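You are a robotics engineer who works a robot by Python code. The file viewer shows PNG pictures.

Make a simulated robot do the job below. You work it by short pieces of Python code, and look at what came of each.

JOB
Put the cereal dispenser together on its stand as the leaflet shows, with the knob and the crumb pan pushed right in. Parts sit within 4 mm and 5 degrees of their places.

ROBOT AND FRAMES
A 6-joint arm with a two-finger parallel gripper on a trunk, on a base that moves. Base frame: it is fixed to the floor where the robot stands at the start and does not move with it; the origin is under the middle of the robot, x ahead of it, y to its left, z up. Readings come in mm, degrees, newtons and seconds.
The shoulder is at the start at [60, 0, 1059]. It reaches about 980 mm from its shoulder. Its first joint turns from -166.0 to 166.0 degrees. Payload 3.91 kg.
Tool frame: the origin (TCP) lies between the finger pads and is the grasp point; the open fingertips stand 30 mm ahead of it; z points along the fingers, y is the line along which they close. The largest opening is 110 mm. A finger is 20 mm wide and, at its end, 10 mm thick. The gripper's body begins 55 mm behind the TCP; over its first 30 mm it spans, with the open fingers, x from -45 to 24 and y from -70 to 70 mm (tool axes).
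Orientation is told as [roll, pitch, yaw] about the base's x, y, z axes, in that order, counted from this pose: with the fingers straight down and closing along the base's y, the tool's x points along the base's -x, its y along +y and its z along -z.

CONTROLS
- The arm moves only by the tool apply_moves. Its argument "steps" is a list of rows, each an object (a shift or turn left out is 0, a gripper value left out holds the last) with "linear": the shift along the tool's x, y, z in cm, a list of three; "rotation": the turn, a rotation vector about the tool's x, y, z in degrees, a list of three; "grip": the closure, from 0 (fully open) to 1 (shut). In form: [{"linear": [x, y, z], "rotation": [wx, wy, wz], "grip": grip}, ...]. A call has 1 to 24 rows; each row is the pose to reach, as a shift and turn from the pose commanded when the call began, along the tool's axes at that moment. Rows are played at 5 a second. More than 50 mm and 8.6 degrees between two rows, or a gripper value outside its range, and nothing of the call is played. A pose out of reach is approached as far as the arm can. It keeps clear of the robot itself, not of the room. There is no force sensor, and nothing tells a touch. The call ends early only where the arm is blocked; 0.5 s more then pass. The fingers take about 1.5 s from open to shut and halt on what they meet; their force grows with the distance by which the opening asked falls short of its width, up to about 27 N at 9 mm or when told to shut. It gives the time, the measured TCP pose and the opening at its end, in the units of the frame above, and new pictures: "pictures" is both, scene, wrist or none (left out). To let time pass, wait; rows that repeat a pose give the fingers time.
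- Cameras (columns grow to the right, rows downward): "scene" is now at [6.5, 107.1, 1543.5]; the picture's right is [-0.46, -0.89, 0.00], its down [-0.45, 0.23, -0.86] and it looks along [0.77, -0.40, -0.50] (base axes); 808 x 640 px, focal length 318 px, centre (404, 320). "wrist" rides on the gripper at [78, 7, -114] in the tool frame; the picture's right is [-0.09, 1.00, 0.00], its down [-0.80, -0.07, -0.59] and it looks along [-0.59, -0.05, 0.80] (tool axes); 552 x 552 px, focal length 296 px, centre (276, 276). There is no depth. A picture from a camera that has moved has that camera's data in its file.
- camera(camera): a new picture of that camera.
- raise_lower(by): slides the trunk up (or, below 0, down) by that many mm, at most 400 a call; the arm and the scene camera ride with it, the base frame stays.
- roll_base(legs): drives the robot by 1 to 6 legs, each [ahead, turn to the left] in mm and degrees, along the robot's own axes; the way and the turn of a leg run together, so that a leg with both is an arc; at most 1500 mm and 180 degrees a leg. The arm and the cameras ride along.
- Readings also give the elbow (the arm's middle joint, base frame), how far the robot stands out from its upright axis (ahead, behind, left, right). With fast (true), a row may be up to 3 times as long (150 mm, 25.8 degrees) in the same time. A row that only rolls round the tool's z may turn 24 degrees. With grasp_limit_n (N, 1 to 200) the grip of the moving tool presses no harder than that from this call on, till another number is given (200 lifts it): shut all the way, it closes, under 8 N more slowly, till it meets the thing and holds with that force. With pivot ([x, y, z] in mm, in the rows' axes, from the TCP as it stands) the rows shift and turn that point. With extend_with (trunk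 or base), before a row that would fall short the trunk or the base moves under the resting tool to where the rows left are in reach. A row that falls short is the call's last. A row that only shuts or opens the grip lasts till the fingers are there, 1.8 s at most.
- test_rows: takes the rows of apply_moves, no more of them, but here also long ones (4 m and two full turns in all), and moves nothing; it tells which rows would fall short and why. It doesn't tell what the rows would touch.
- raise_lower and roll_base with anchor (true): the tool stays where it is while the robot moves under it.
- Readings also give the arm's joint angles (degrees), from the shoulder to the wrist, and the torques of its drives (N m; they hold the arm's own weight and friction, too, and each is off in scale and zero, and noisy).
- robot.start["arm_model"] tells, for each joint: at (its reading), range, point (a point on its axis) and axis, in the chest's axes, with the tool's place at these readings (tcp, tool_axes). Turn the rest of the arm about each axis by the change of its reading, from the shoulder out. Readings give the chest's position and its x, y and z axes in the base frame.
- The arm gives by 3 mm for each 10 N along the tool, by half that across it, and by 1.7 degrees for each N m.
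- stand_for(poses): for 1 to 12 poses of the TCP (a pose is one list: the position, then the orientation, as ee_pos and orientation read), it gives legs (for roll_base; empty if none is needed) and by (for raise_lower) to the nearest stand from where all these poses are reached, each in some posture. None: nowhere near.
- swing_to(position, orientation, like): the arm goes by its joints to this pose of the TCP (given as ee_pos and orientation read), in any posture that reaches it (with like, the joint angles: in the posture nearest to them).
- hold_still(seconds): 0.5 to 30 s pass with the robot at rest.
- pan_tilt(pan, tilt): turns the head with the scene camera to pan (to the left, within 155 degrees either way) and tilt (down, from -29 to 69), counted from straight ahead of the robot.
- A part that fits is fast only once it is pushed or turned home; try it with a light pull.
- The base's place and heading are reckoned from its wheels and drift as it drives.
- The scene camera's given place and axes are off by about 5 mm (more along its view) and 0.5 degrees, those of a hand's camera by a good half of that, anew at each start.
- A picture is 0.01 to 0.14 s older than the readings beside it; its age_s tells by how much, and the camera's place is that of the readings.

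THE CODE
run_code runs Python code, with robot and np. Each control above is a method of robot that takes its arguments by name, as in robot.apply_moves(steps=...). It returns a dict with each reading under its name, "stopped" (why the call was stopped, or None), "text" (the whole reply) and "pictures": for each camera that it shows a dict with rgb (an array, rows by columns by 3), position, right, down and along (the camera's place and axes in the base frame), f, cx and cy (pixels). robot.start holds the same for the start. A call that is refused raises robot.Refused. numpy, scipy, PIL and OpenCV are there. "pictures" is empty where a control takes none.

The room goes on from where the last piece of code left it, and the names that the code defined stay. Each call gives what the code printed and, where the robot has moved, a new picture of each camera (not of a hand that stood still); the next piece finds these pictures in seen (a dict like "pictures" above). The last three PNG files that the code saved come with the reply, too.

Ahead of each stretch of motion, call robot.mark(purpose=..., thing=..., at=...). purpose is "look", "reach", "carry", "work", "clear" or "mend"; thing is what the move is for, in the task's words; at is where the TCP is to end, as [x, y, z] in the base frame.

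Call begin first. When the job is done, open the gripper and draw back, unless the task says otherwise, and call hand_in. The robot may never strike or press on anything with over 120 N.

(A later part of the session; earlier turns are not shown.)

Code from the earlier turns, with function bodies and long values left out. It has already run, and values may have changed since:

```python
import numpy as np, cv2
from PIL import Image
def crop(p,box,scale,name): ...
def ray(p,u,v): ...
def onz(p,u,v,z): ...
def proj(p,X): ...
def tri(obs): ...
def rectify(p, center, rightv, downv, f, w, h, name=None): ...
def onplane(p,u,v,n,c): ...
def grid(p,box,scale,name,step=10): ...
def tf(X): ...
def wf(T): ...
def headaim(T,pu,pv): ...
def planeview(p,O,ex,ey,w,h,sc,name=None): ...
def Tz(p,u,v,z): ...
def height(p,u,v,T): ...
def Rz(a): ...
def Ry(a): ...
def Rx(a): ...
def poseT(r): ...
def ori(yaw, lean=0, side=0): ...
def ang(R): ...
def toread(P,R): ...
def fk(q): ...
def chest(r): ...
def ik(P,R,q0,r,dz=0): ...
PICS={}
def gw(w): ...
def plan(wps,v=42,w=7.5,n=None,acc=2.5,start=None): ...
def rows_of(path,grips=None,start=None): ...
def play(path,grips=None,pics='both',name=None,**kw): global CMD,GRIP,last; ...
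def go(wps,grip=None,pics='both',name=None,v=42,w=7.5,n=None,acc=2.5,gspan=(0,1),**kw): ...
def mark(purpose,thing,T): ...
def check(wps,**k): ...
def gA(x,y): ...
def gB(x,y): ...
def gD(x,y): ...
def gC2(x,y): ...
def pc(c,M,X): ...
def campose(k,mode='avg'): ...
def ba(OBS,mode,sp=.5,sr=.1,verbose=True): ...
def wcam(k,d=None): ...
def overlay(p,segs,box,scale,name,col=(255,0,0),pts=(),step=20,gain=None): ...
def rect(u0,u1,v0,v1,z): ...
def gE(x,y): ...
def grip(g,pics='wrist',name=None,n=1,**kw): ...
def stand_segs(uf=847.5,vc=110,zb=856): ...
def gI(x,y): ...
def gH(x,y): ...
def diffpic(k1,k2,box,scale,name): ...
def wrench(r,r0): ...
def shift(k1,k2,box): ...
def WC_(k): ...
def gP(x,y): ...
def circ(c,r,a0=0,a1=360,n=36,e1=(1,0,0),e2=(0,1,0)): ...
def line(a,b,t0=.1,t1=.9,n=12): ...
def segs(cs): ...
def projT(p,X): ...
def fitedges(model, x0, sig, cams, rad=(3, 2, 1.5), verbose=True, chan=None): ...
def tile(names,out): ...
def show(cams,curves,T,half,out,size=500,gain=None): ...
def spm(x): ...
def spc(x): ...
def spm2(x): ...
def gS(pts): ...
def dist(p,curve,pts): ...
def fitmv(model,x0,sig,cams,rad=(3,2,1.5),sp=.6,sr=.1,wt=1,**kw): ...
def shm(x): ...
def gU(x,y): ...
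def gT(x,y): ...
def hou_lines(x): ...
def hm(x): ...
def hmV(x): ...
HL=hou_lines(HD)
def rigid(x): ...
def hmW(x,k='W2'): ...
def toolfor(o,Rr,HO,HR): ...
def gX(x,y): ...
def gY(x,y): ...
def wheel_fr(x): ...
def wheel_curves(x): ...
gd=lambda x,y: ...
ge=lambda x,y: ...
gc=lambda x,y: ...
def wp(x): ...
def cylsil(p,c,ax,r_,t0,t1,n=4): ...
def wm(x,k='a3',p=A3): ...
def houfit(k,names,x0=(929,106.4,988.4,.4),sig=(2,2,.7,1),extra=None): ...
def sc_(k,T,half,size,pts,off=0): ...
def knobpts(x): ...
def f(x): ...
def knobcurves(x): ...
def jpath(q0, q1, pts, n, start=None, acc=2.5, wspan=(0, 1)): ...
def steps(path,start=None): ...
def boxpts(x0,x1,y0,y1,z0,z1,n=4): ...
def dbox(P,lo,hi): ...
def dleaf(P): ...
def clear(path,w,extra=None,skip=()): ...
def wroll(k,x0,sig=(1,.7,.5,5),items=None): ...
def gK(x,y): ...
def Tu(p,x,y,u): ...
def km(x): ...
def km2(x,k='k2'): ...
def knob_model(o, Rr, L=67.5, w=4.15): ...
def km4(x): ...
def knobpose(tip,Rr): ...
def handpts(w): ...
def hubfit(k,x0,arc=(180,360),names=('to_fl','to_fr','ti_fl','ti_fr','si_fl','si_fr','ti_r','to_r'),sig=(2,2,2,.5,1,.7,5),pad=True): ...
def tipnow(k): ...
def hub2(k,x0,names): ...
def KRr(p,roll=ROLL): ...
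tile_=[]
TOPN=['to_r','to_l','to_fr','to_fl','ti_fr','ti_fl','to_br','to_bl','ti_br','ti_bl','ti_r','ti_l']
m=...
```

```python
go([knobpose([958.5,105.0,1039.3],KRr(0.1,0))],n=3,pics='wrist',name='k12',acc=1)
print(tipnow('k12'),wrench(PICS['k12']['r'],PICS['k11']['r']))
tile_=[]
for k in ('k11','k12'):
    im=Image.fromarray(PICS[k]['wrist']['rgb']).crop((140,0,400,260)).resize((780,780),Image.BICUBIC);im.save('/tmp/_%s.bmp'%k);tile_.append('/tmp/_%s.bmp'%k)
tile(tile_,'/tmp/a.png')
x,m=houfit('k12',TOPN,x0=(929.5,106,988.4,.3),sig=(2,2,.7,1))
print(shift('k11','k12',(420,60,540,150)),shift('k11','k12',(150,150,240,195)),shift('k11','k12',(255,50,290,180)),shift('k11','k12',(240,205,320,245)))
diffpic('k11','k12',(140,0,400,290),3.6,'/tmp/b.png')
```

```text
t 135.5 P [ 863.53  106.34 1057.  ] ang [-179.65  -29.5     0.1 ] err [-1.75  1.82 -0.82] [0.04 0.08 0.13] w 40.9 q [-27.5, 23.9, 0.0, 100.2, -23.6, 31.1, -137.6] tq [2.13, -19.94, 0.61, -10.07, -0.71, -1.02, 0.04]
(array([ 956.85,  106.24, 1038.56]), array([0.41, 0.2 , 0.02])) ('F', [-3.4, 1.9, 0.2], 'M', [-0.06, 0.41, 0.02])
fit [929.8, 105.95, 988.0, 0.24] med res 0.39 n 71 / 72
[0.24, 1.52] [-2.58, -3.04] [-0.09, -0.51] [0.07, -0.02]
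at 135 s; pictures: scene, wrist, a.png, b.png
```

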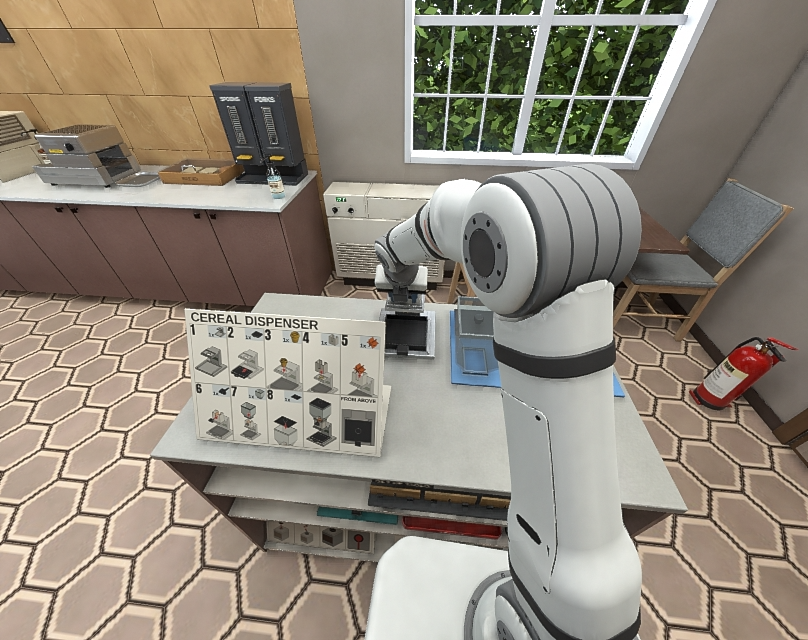

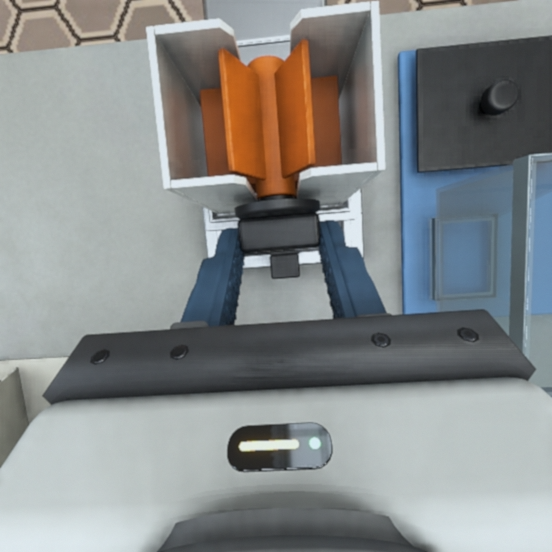

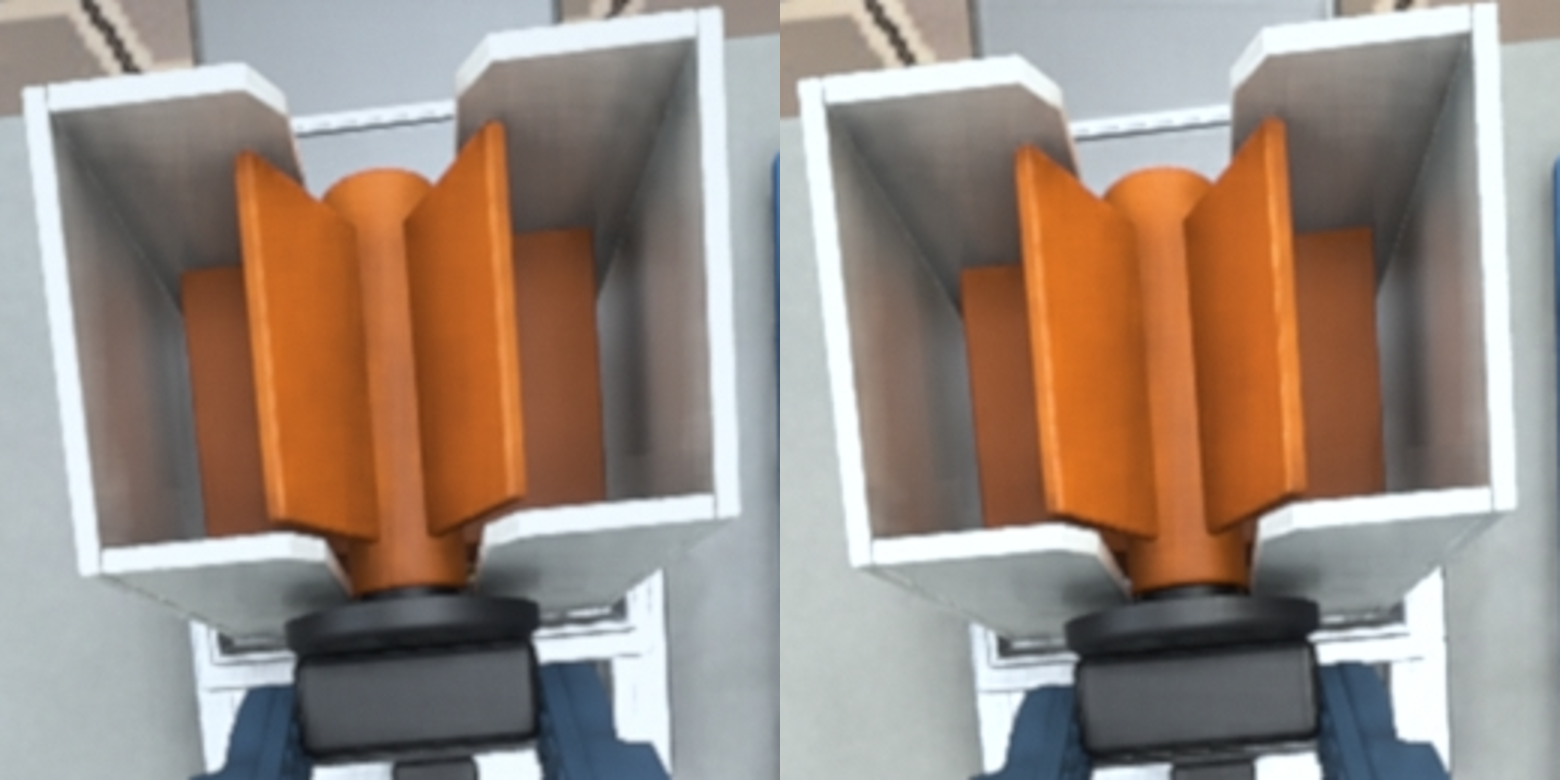

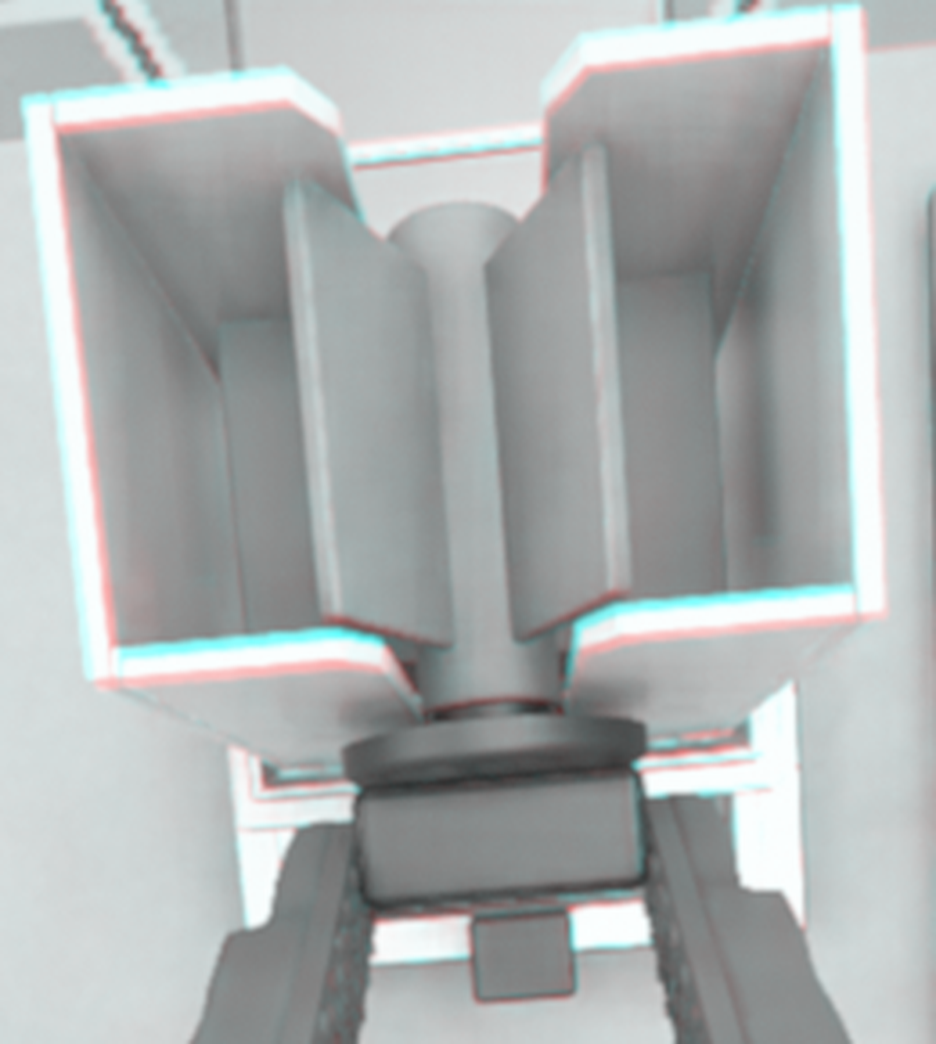

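```python
path=[knobpose([956.3,105.0,1040.3],KRr(0,0)),knobpose([955,105.0,1041.8],KRr(0,0)),knobpose([953.5,105.0,1042],KRr(0,0)),knobpose([952,105.0,1041.8],KRr(0,0)),knobpose([951.8,105.0,1040.3],KRr(0,0)),knobpose([951.8,105.0,1039.3],KRr(0,0))]
play(path,None,'wrist','k13')
print(tipnow('k13'),wrench(PICS['k13']['r'],PICS['k11']['r']))
tile_=[]
for k in ('k11','k13'):
    im=Image.fromarray(PICS[k]['wrist']['rgb']).crop((140,0,400,260)).resize((780,780),Image.BICUBIC);im.save('/tmp/_%s.bmp'%k);tile_.append('/tmp/_%s.bmp'%k)
tile(tile_,'/tmp/a.png')
x,m=houfit('k13',TOPN,x0=(928,106,988.4,.3),sig=(2,2,.7,1))
print(shift('k11','k13',(420,60,540,150)),shift('k11','k13',(150,150,240,195)),shift('k11','k13',(255,50,290,180)),shift('k11','k13',(240,205,320,245)))
diffpic('k11','k13',(140,0,400,290),3.6,'/tmp/b.png')
```

```text
t 137.0 P [ 859.07  106.43 1057.  ] ang [-179.75  -29.8     0.2 ] err [ 0.52  1.91 -0.66] [-0.04 -0.12 -0.02] w 40.9 q [-27.8, 23.4, 0.0, 101.3, -25.0, 30.4, -136.0] tq [-0.11, -18.98, 0.63, -9.21, -0.18, -0.41, 0.01]
(array([ 953.21,  106.5 , 1038.72]), array([ 0.28, -0.11, -0.1 ])) ('F', [-0.0, -0.9, 0.4], 'M', [0.13, -0.09, 0.11])
fit [927.41, 106.5, 988.56, 0.23] med res 0.21 n 68 / 72
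[-0.08, -2.67] [-3.08, -6.77] [-0.1, -0.64] [0.01, -0.1]
at 137 s; pictures: scene, wrist, a.png, b.png
```

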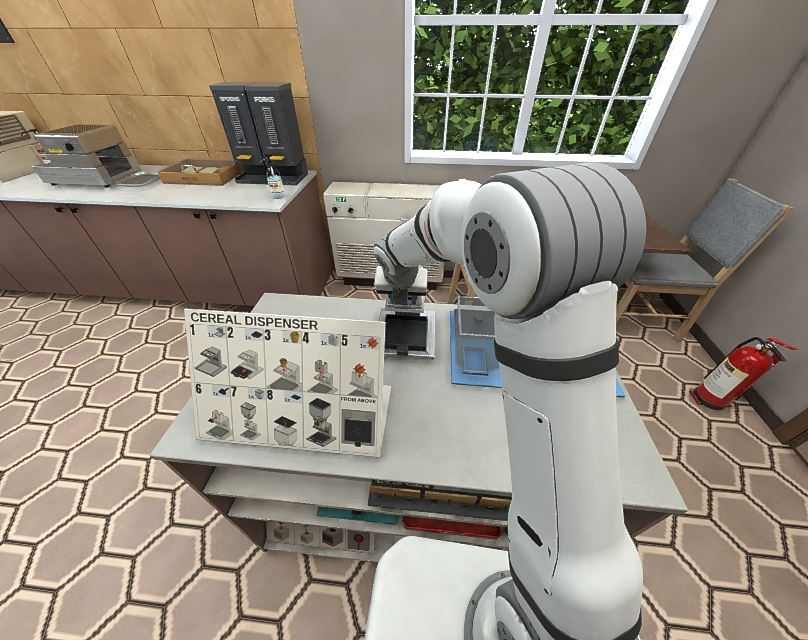

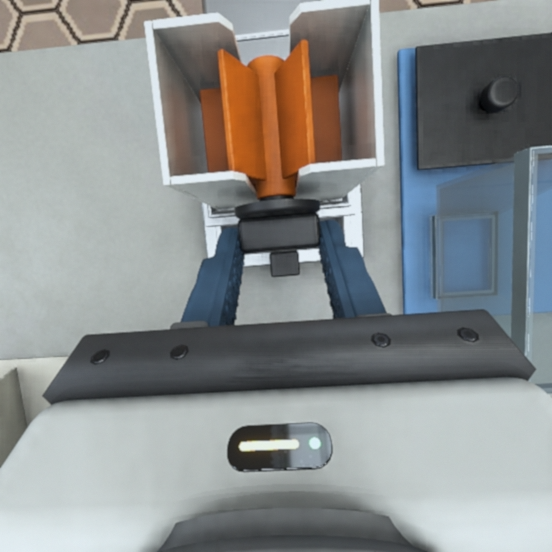

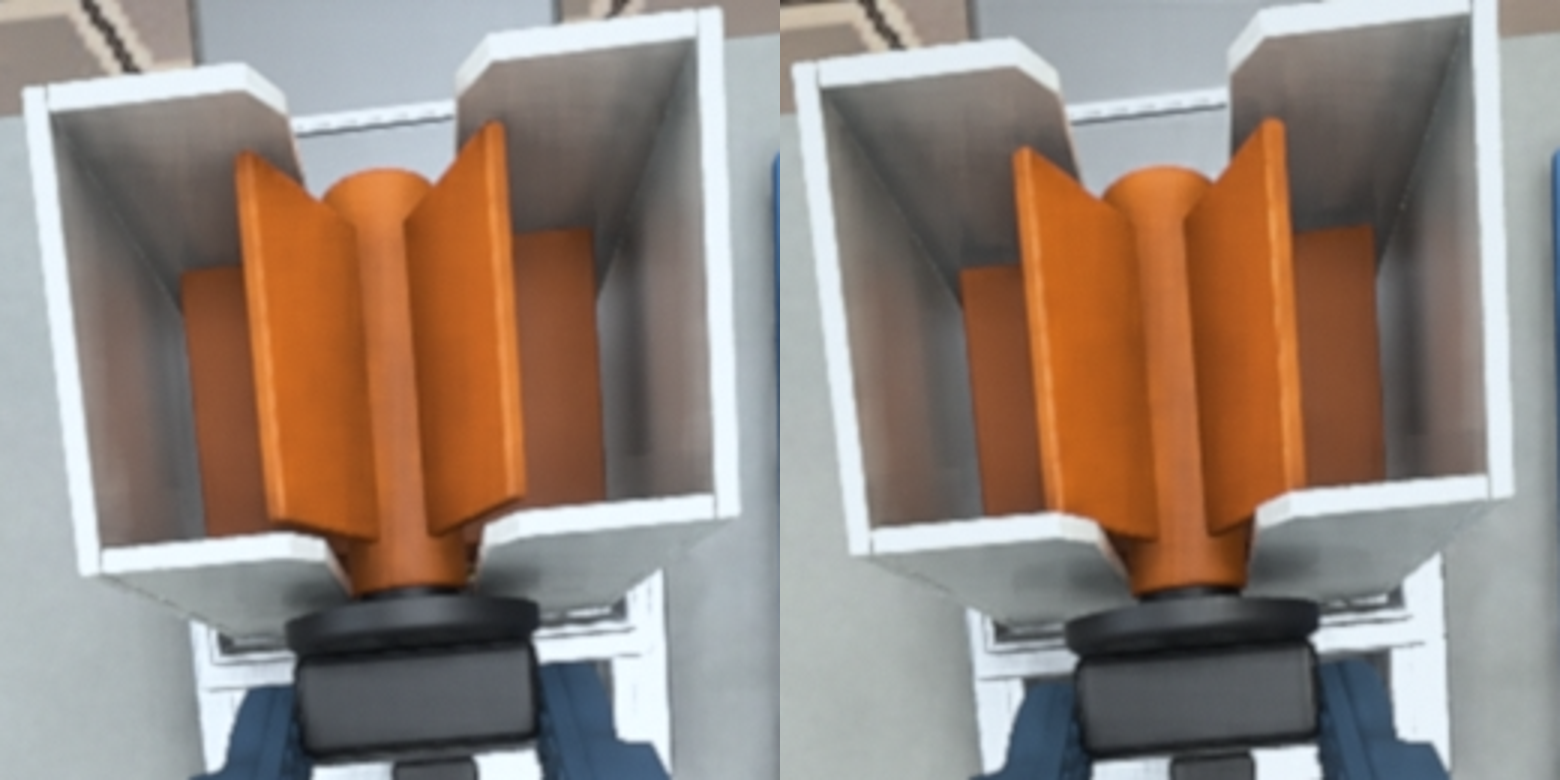

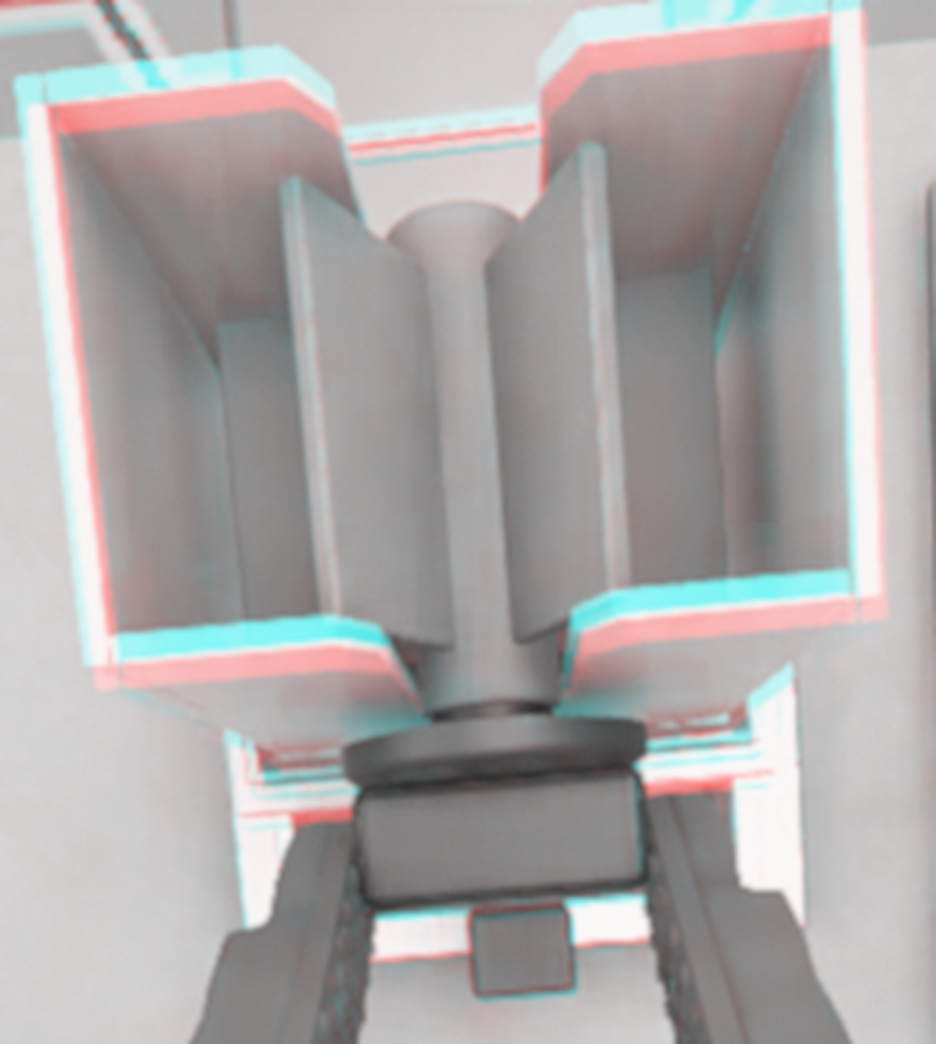

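```python
hc=[848,-96,940]
names=[]
for k in PICS:
    if 'wrist' in PICS[k]:
        try: p=WC_(k)
        except Exception as e: continue
        q=projT(p,[[848,-96,1018],[848,-96,850]]);d=(wf(hc)-p['position'])@p['along']
        if d>0 and (q>-20).all() and (q<570).all(): names.append(k);print(k,tf(p['position']).round(0),q.round(0).tolist())
ims=[np.array(Image.fromarray(PICS[k]['wrist']['rgb'])) for k in names]
for im,k in zip(ims,names): cv2.putText(im,k,(10,30),0,1,(255,0,0),2)
while len(ims)%3: ims.append(np.zeros_like(ims[0]))
rows=[np.hstack(ims[i:i+3]) for i in range(0,len(ims),3)]
Image.fromarray(np.vstack(rows[:3])).save('/tmp/a.png')
if len(rows)>3: Image.fromarray(np.vstack(rows[3:6])).save('/tmp/b.png')
```

```text
D [1112. -272. 1065.] [[36.0, 529.0], [127.0, 338.0]]
G [1104. -255. 1050.] [[-16.0, 549.0], [103.0, 331.0]]
H [ 642.   47. 1186.] [[136.0, 340.0], [181.0, 239.0]]
P [ 783.  100. 1198.] [[-16.0, 214.0], [104.0, 149.0]]
a4 [ 934.  187. 1252.] [[222.0, 352.0], [236.0, 272.0]]
a5 [ 933.  185. 1220.] [[220.0, 374.0], [236.0, 283.0]]
a6 [ 931.  185. 1167.] [[214.0, 420.0], [233.0, 305.0]]
a7 [ 931.  184. 1167.] [[214.0, 420.0], [233.0, 305.0]]
a8 [ 930.  184. 1245.] [[225.0, 355.0], [239.0, 273.0]]
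a8b [ 930.  184. 1245.] [[225.0, 355.0], [239.0, 273.0]]
k5 [ 759.  -67. 1264.] [[352.0, 159.0], [366.0, 203.0]]
k6 [ 816.  104. 1221.] [[502.0, 164.0], [386.0, 190.0]]
k7 [ 820.  129. 1194.] [[565.0, 167.0], [414.0, 197.0]]
k8 [ 829.  131. 1194.] [[567.0, 181.0], [416.0, 205.0]]
k9 [ 860.  130. 1190.] [[566.0, 239.0], [415.0, 243.0]]
at 137 s; pictures: a.png, b.png
```

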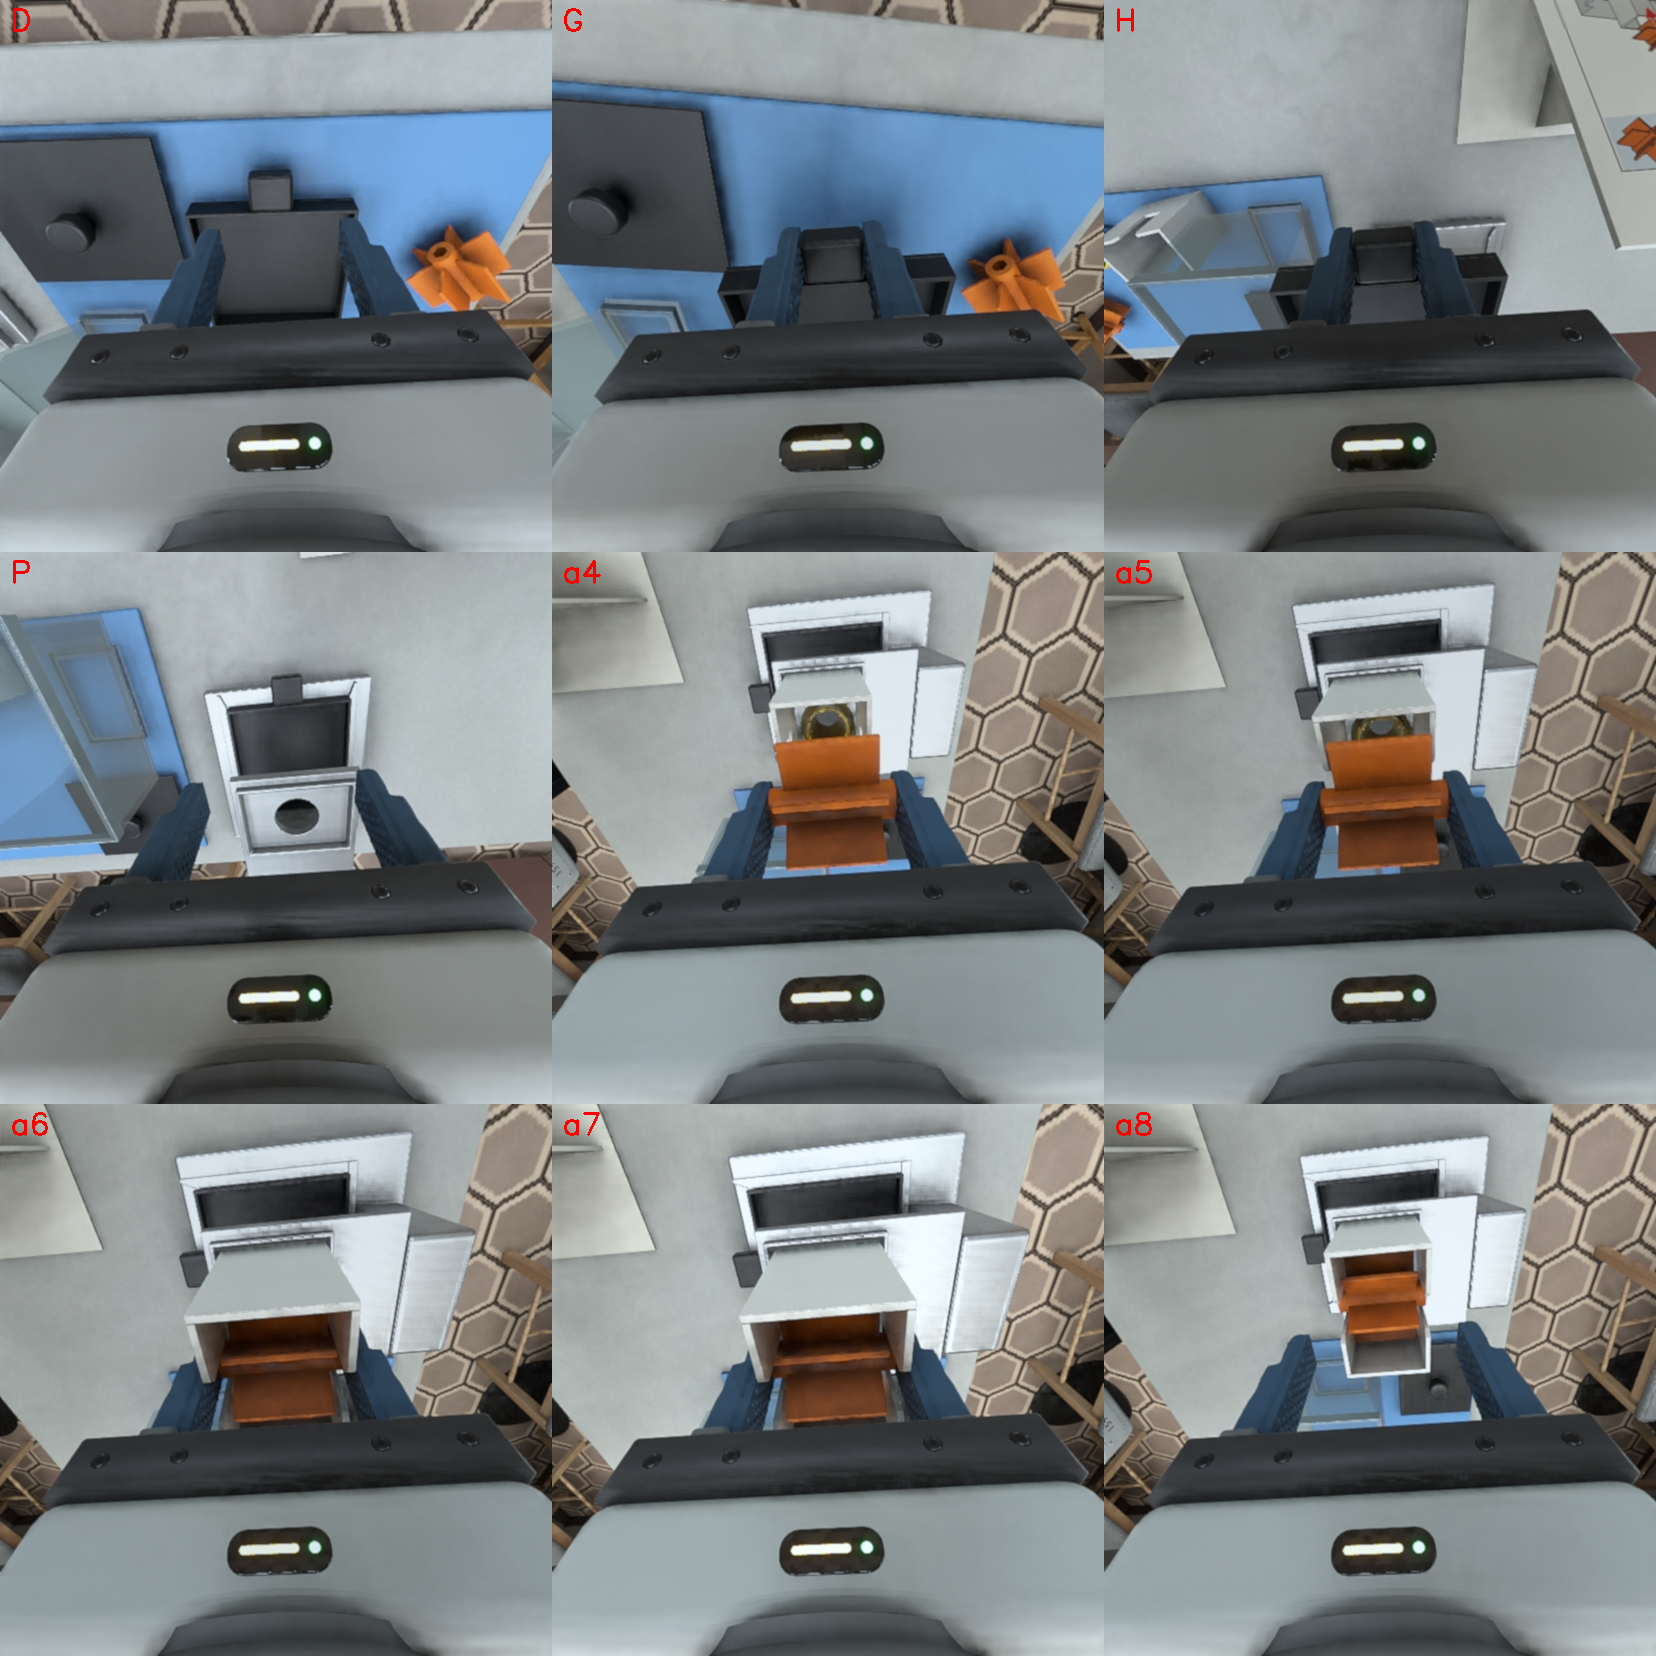

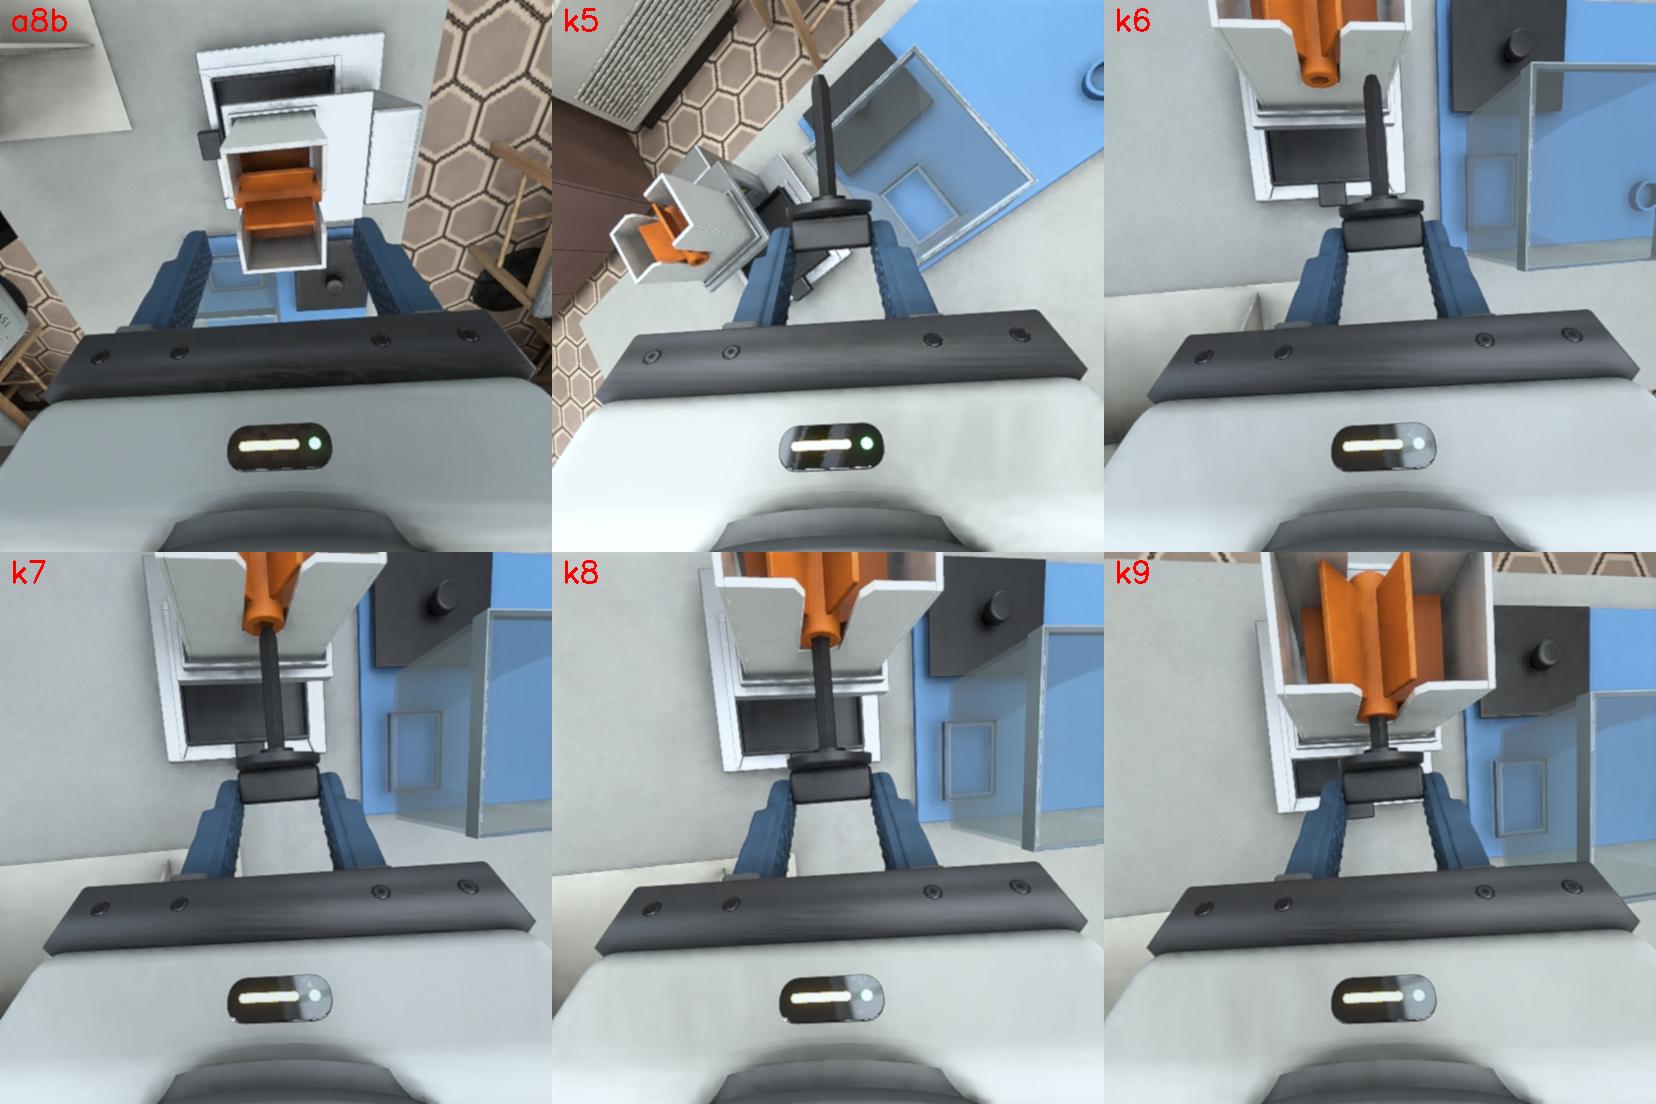

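```python
def enh(p,box,scale,name,lo=None,hi=None):
    a=p['rgb'][box[1]:box[3],box[0]:box[2]].astype(float)
    l,h=np.percentile(a,[1,99]) if lo is None else (lo,hi)
    q=dict(p);q['rgb']=np.clip((p['rgb'].astype(float)-l)/(h-l)*255,0,255).astype(np.uint8);grid(q,box,scale,name,20)
enh(PICS['k5']['wrist'],(240,30,500,290),4.5,'/tmp/a.png')
enh(PICS['k6']['wrist'],(320,40,552,290),4.5,'/tmp/b.png')
enh(PICS['P']['wrist'],(0,40,220,320),4.5,'/tmp/c.png')
```

```text
at 137 s; pictures: a.png, b.png, c.png
```

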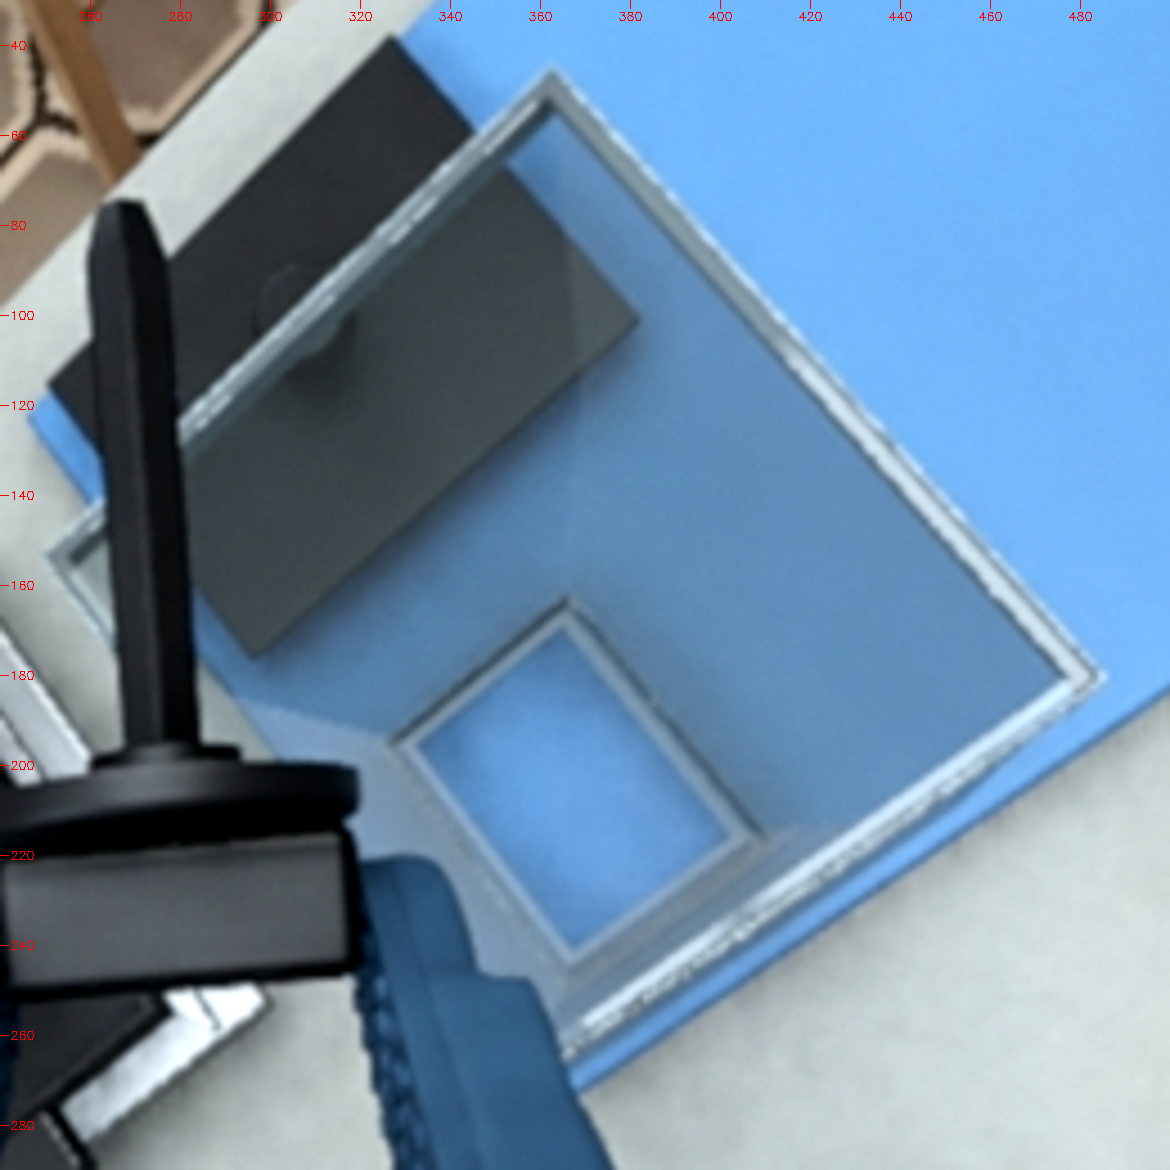

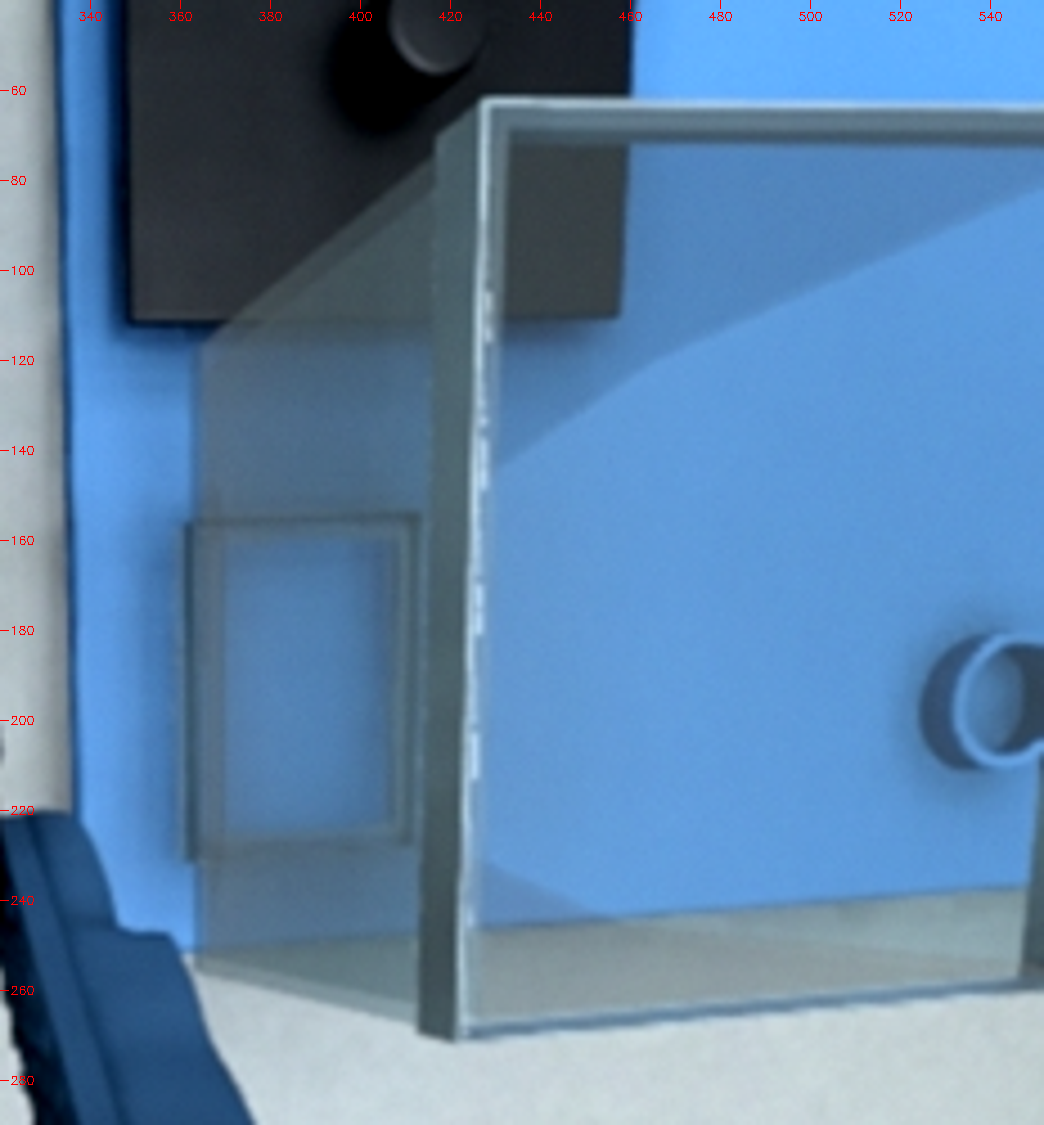

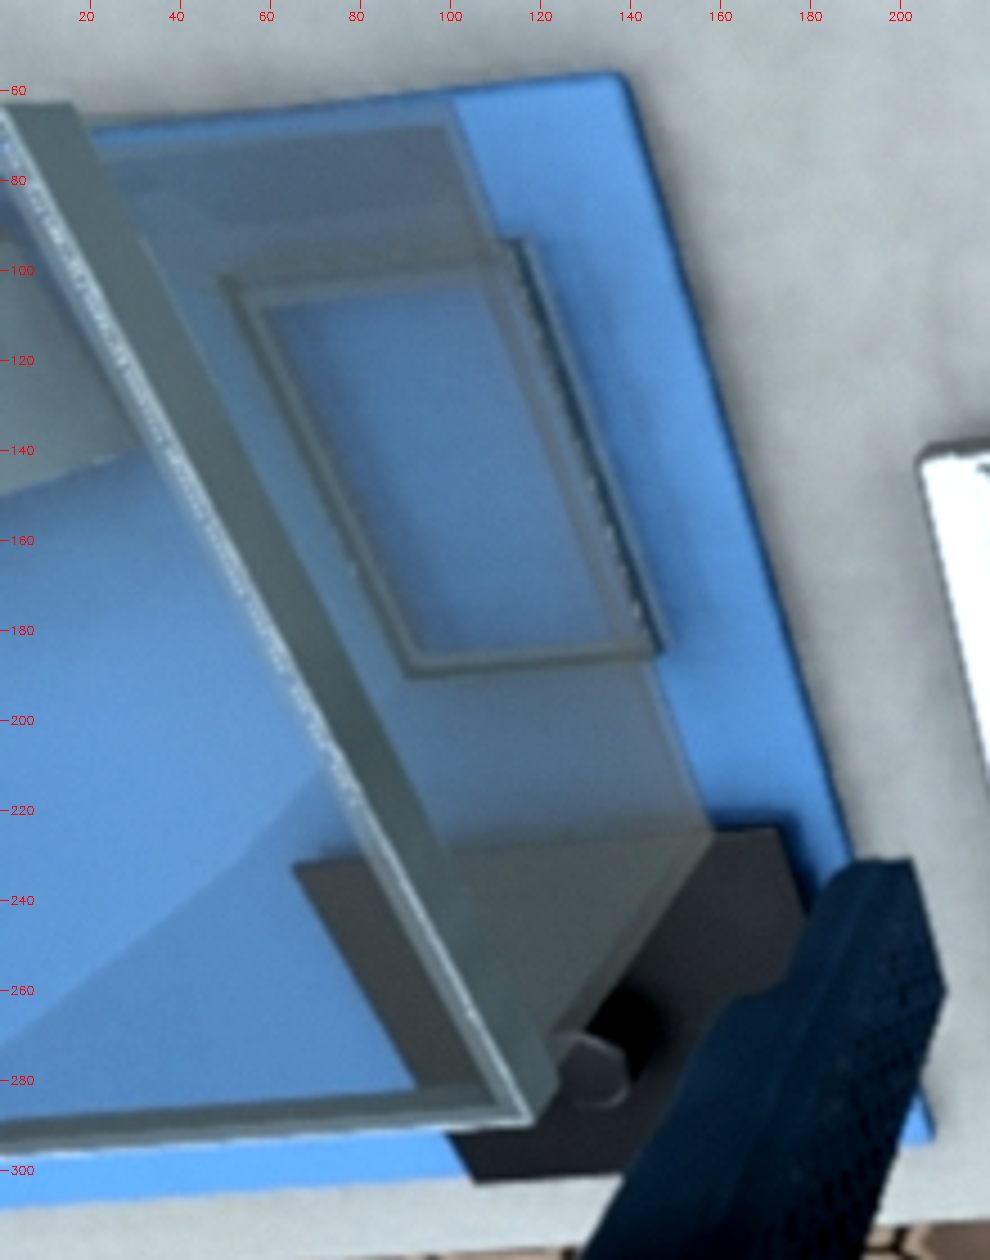

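```python
def tri(obs):
    A=np.zeros((3,3));b=np.zeros(3);L=[]
    for k,(x,y) in obs.items():
        p=WC_(k);o=tf(p['position']);d=tf(np.array(p['along'])+np.array(p['right'])*(x-p['cx'])/p['f']+np.array(p['down'])*(y-p['cy'])/p['f']);d/=np.linalg.norm(d)
        M=np.eye(3)-np.outer(d,d);A+=M;b+=M@o;L.append((o,M))
    X=np.linalg.solve(A,b);return X,[round(float(np.linalg.norm(M@(X-o))),1) for o,M in L]
print('BL top',tri({'k6':(426.8,62),'P':(118.5,290.3),'k5':(249.8,152.7),'k7':(488,56.5)}))
zt=tri({'k6':(426.8,62),'P':(118.5,290.3),'k5':(249.8,152.7)})[0][2]
for k,x,y in [('k6',421.5,271.5),('P',-.5,63.5),('k6',426.8,62),('P',118.5,290.3),('k5',249.8,152.7),('k5',362.5,44.3),('k5',486,180.3)]: print(k,Tz(WC_(k),x,y,zt))
def Tv(p,x,y,v):
    o=tf(p['position']);d=tf(np.array(p['along'])+np.array(p['right'])*(x-p['cx'])/p['f']+np.array(p['down'])*(y-p['cy'])/p['f']);return o+d*(v-o[1])/d[1]
for k,x,y in [('k6',363,255),('P',101.5,63),('k6',363,117),('P',158.5,224.5),('k6',413,270),('P',16,63),('k6',417,70.5),('P',124,281)]: print(k,Tv(WC_(k),x,y,-34))
for k,x,y in [('k6',360,156),('P',149,183),('k6',360,231),('P',118,92.5),('k5',366,161.5),('k5',326,195),('k5',411,216)]: print(k,Tz(WC_(k),x,y,847))
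im=PICS['A']['scene'] if 'scene' in PICS['A'] else None
print([k for k in PICS if 'scene' in PICS[k]])
q=projT(robot.start['pictures']['scene'],[[848,-96,930]])[0];print(q)
```

```text
BL top (array([ 914.62,  -33.01, 1020.07]), [0.6, 1.5, 0.5, 1.0])
k6 [ 773.47  -32.6  1019.76]
P [ 773.61  -33.97 1019.76]
k6 [ 914.52  -32.46 1019.76]
P [ 916.68  -33.78 1019.76]
k5 [ 914.46  -33.35 1019.76]
k5 [ 914.15 -154.07 1019.76]
k5 [ 772.53 -153.91 1019.76]
k6 [775.34 -34.   915.01]
P [774.72 -34.   914.93]
k6 [914.22 -34.   918.07]
P [912.33 -34.   916.34]
k6 [ 772.56  -34.   1006.92]
P [ 773.56  -34.   1008.21]
k6 [ 915.44  -34.   1006.7 ]
P [ 916.27  -34.   1008.43]
k6 [891.71 -62.01 847.  ]
P [889.95 -60.54 847.  ]
k6 [798.22 -60.9  847.  ]
P [797.5  -60.09 847.  ]
k5 [ 893.83 -128.52  847.  ]
k5 [893.13 -61.51 847.  ]
k5 [ 799.24 -128.75  847.  ]
['A', 'B', 'C', 'D', 'E', 'G', 'H', 'I', 'J', 'K', 'L', 'M', 'N', 'O', 'P', 'Q', 'R2', 'R3', 'R5', 'T', 'U', 'V', 'W2', 'X', 'Y', 'Z', 'a1', 'a3', 'a4', 'a5', 'a6', 'a7', 'a8', 'a8b', 'k1', 'k2', 'k4', 'k5', 'k6', 'k7']
[422.76 343.6 ]
at 137 s; pictures: none, as the robot has not moved
```

```python
enh(PICS['G']['wrist'],(0,250,180,400),6,'/tmp/a.png')
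enh(PICS['H']['wrist'],(0,160,260,380),4.5,'/tmp/b.png')
# leaflet
p=PICS['k7']['scene']
Image.fromarray(p['rgb']).crop((190,380,390,460)).resize((1800,720),Image.LANCZOS).save('/tmp/c.png')
import glob;print(glob.glob('/tmp/*.png'))
```

```text
['/tmp/_C.png', '/tmp/a.png', '/tmp/c.png', '/tmp/s.png', '/tmp/_S7.png', '/tmp/w.png', '/tmp/_B.png', '/tmp/_A.png', '/tmp/b.png']
at 137 s; pictures: a.png, b.png, c.png
```

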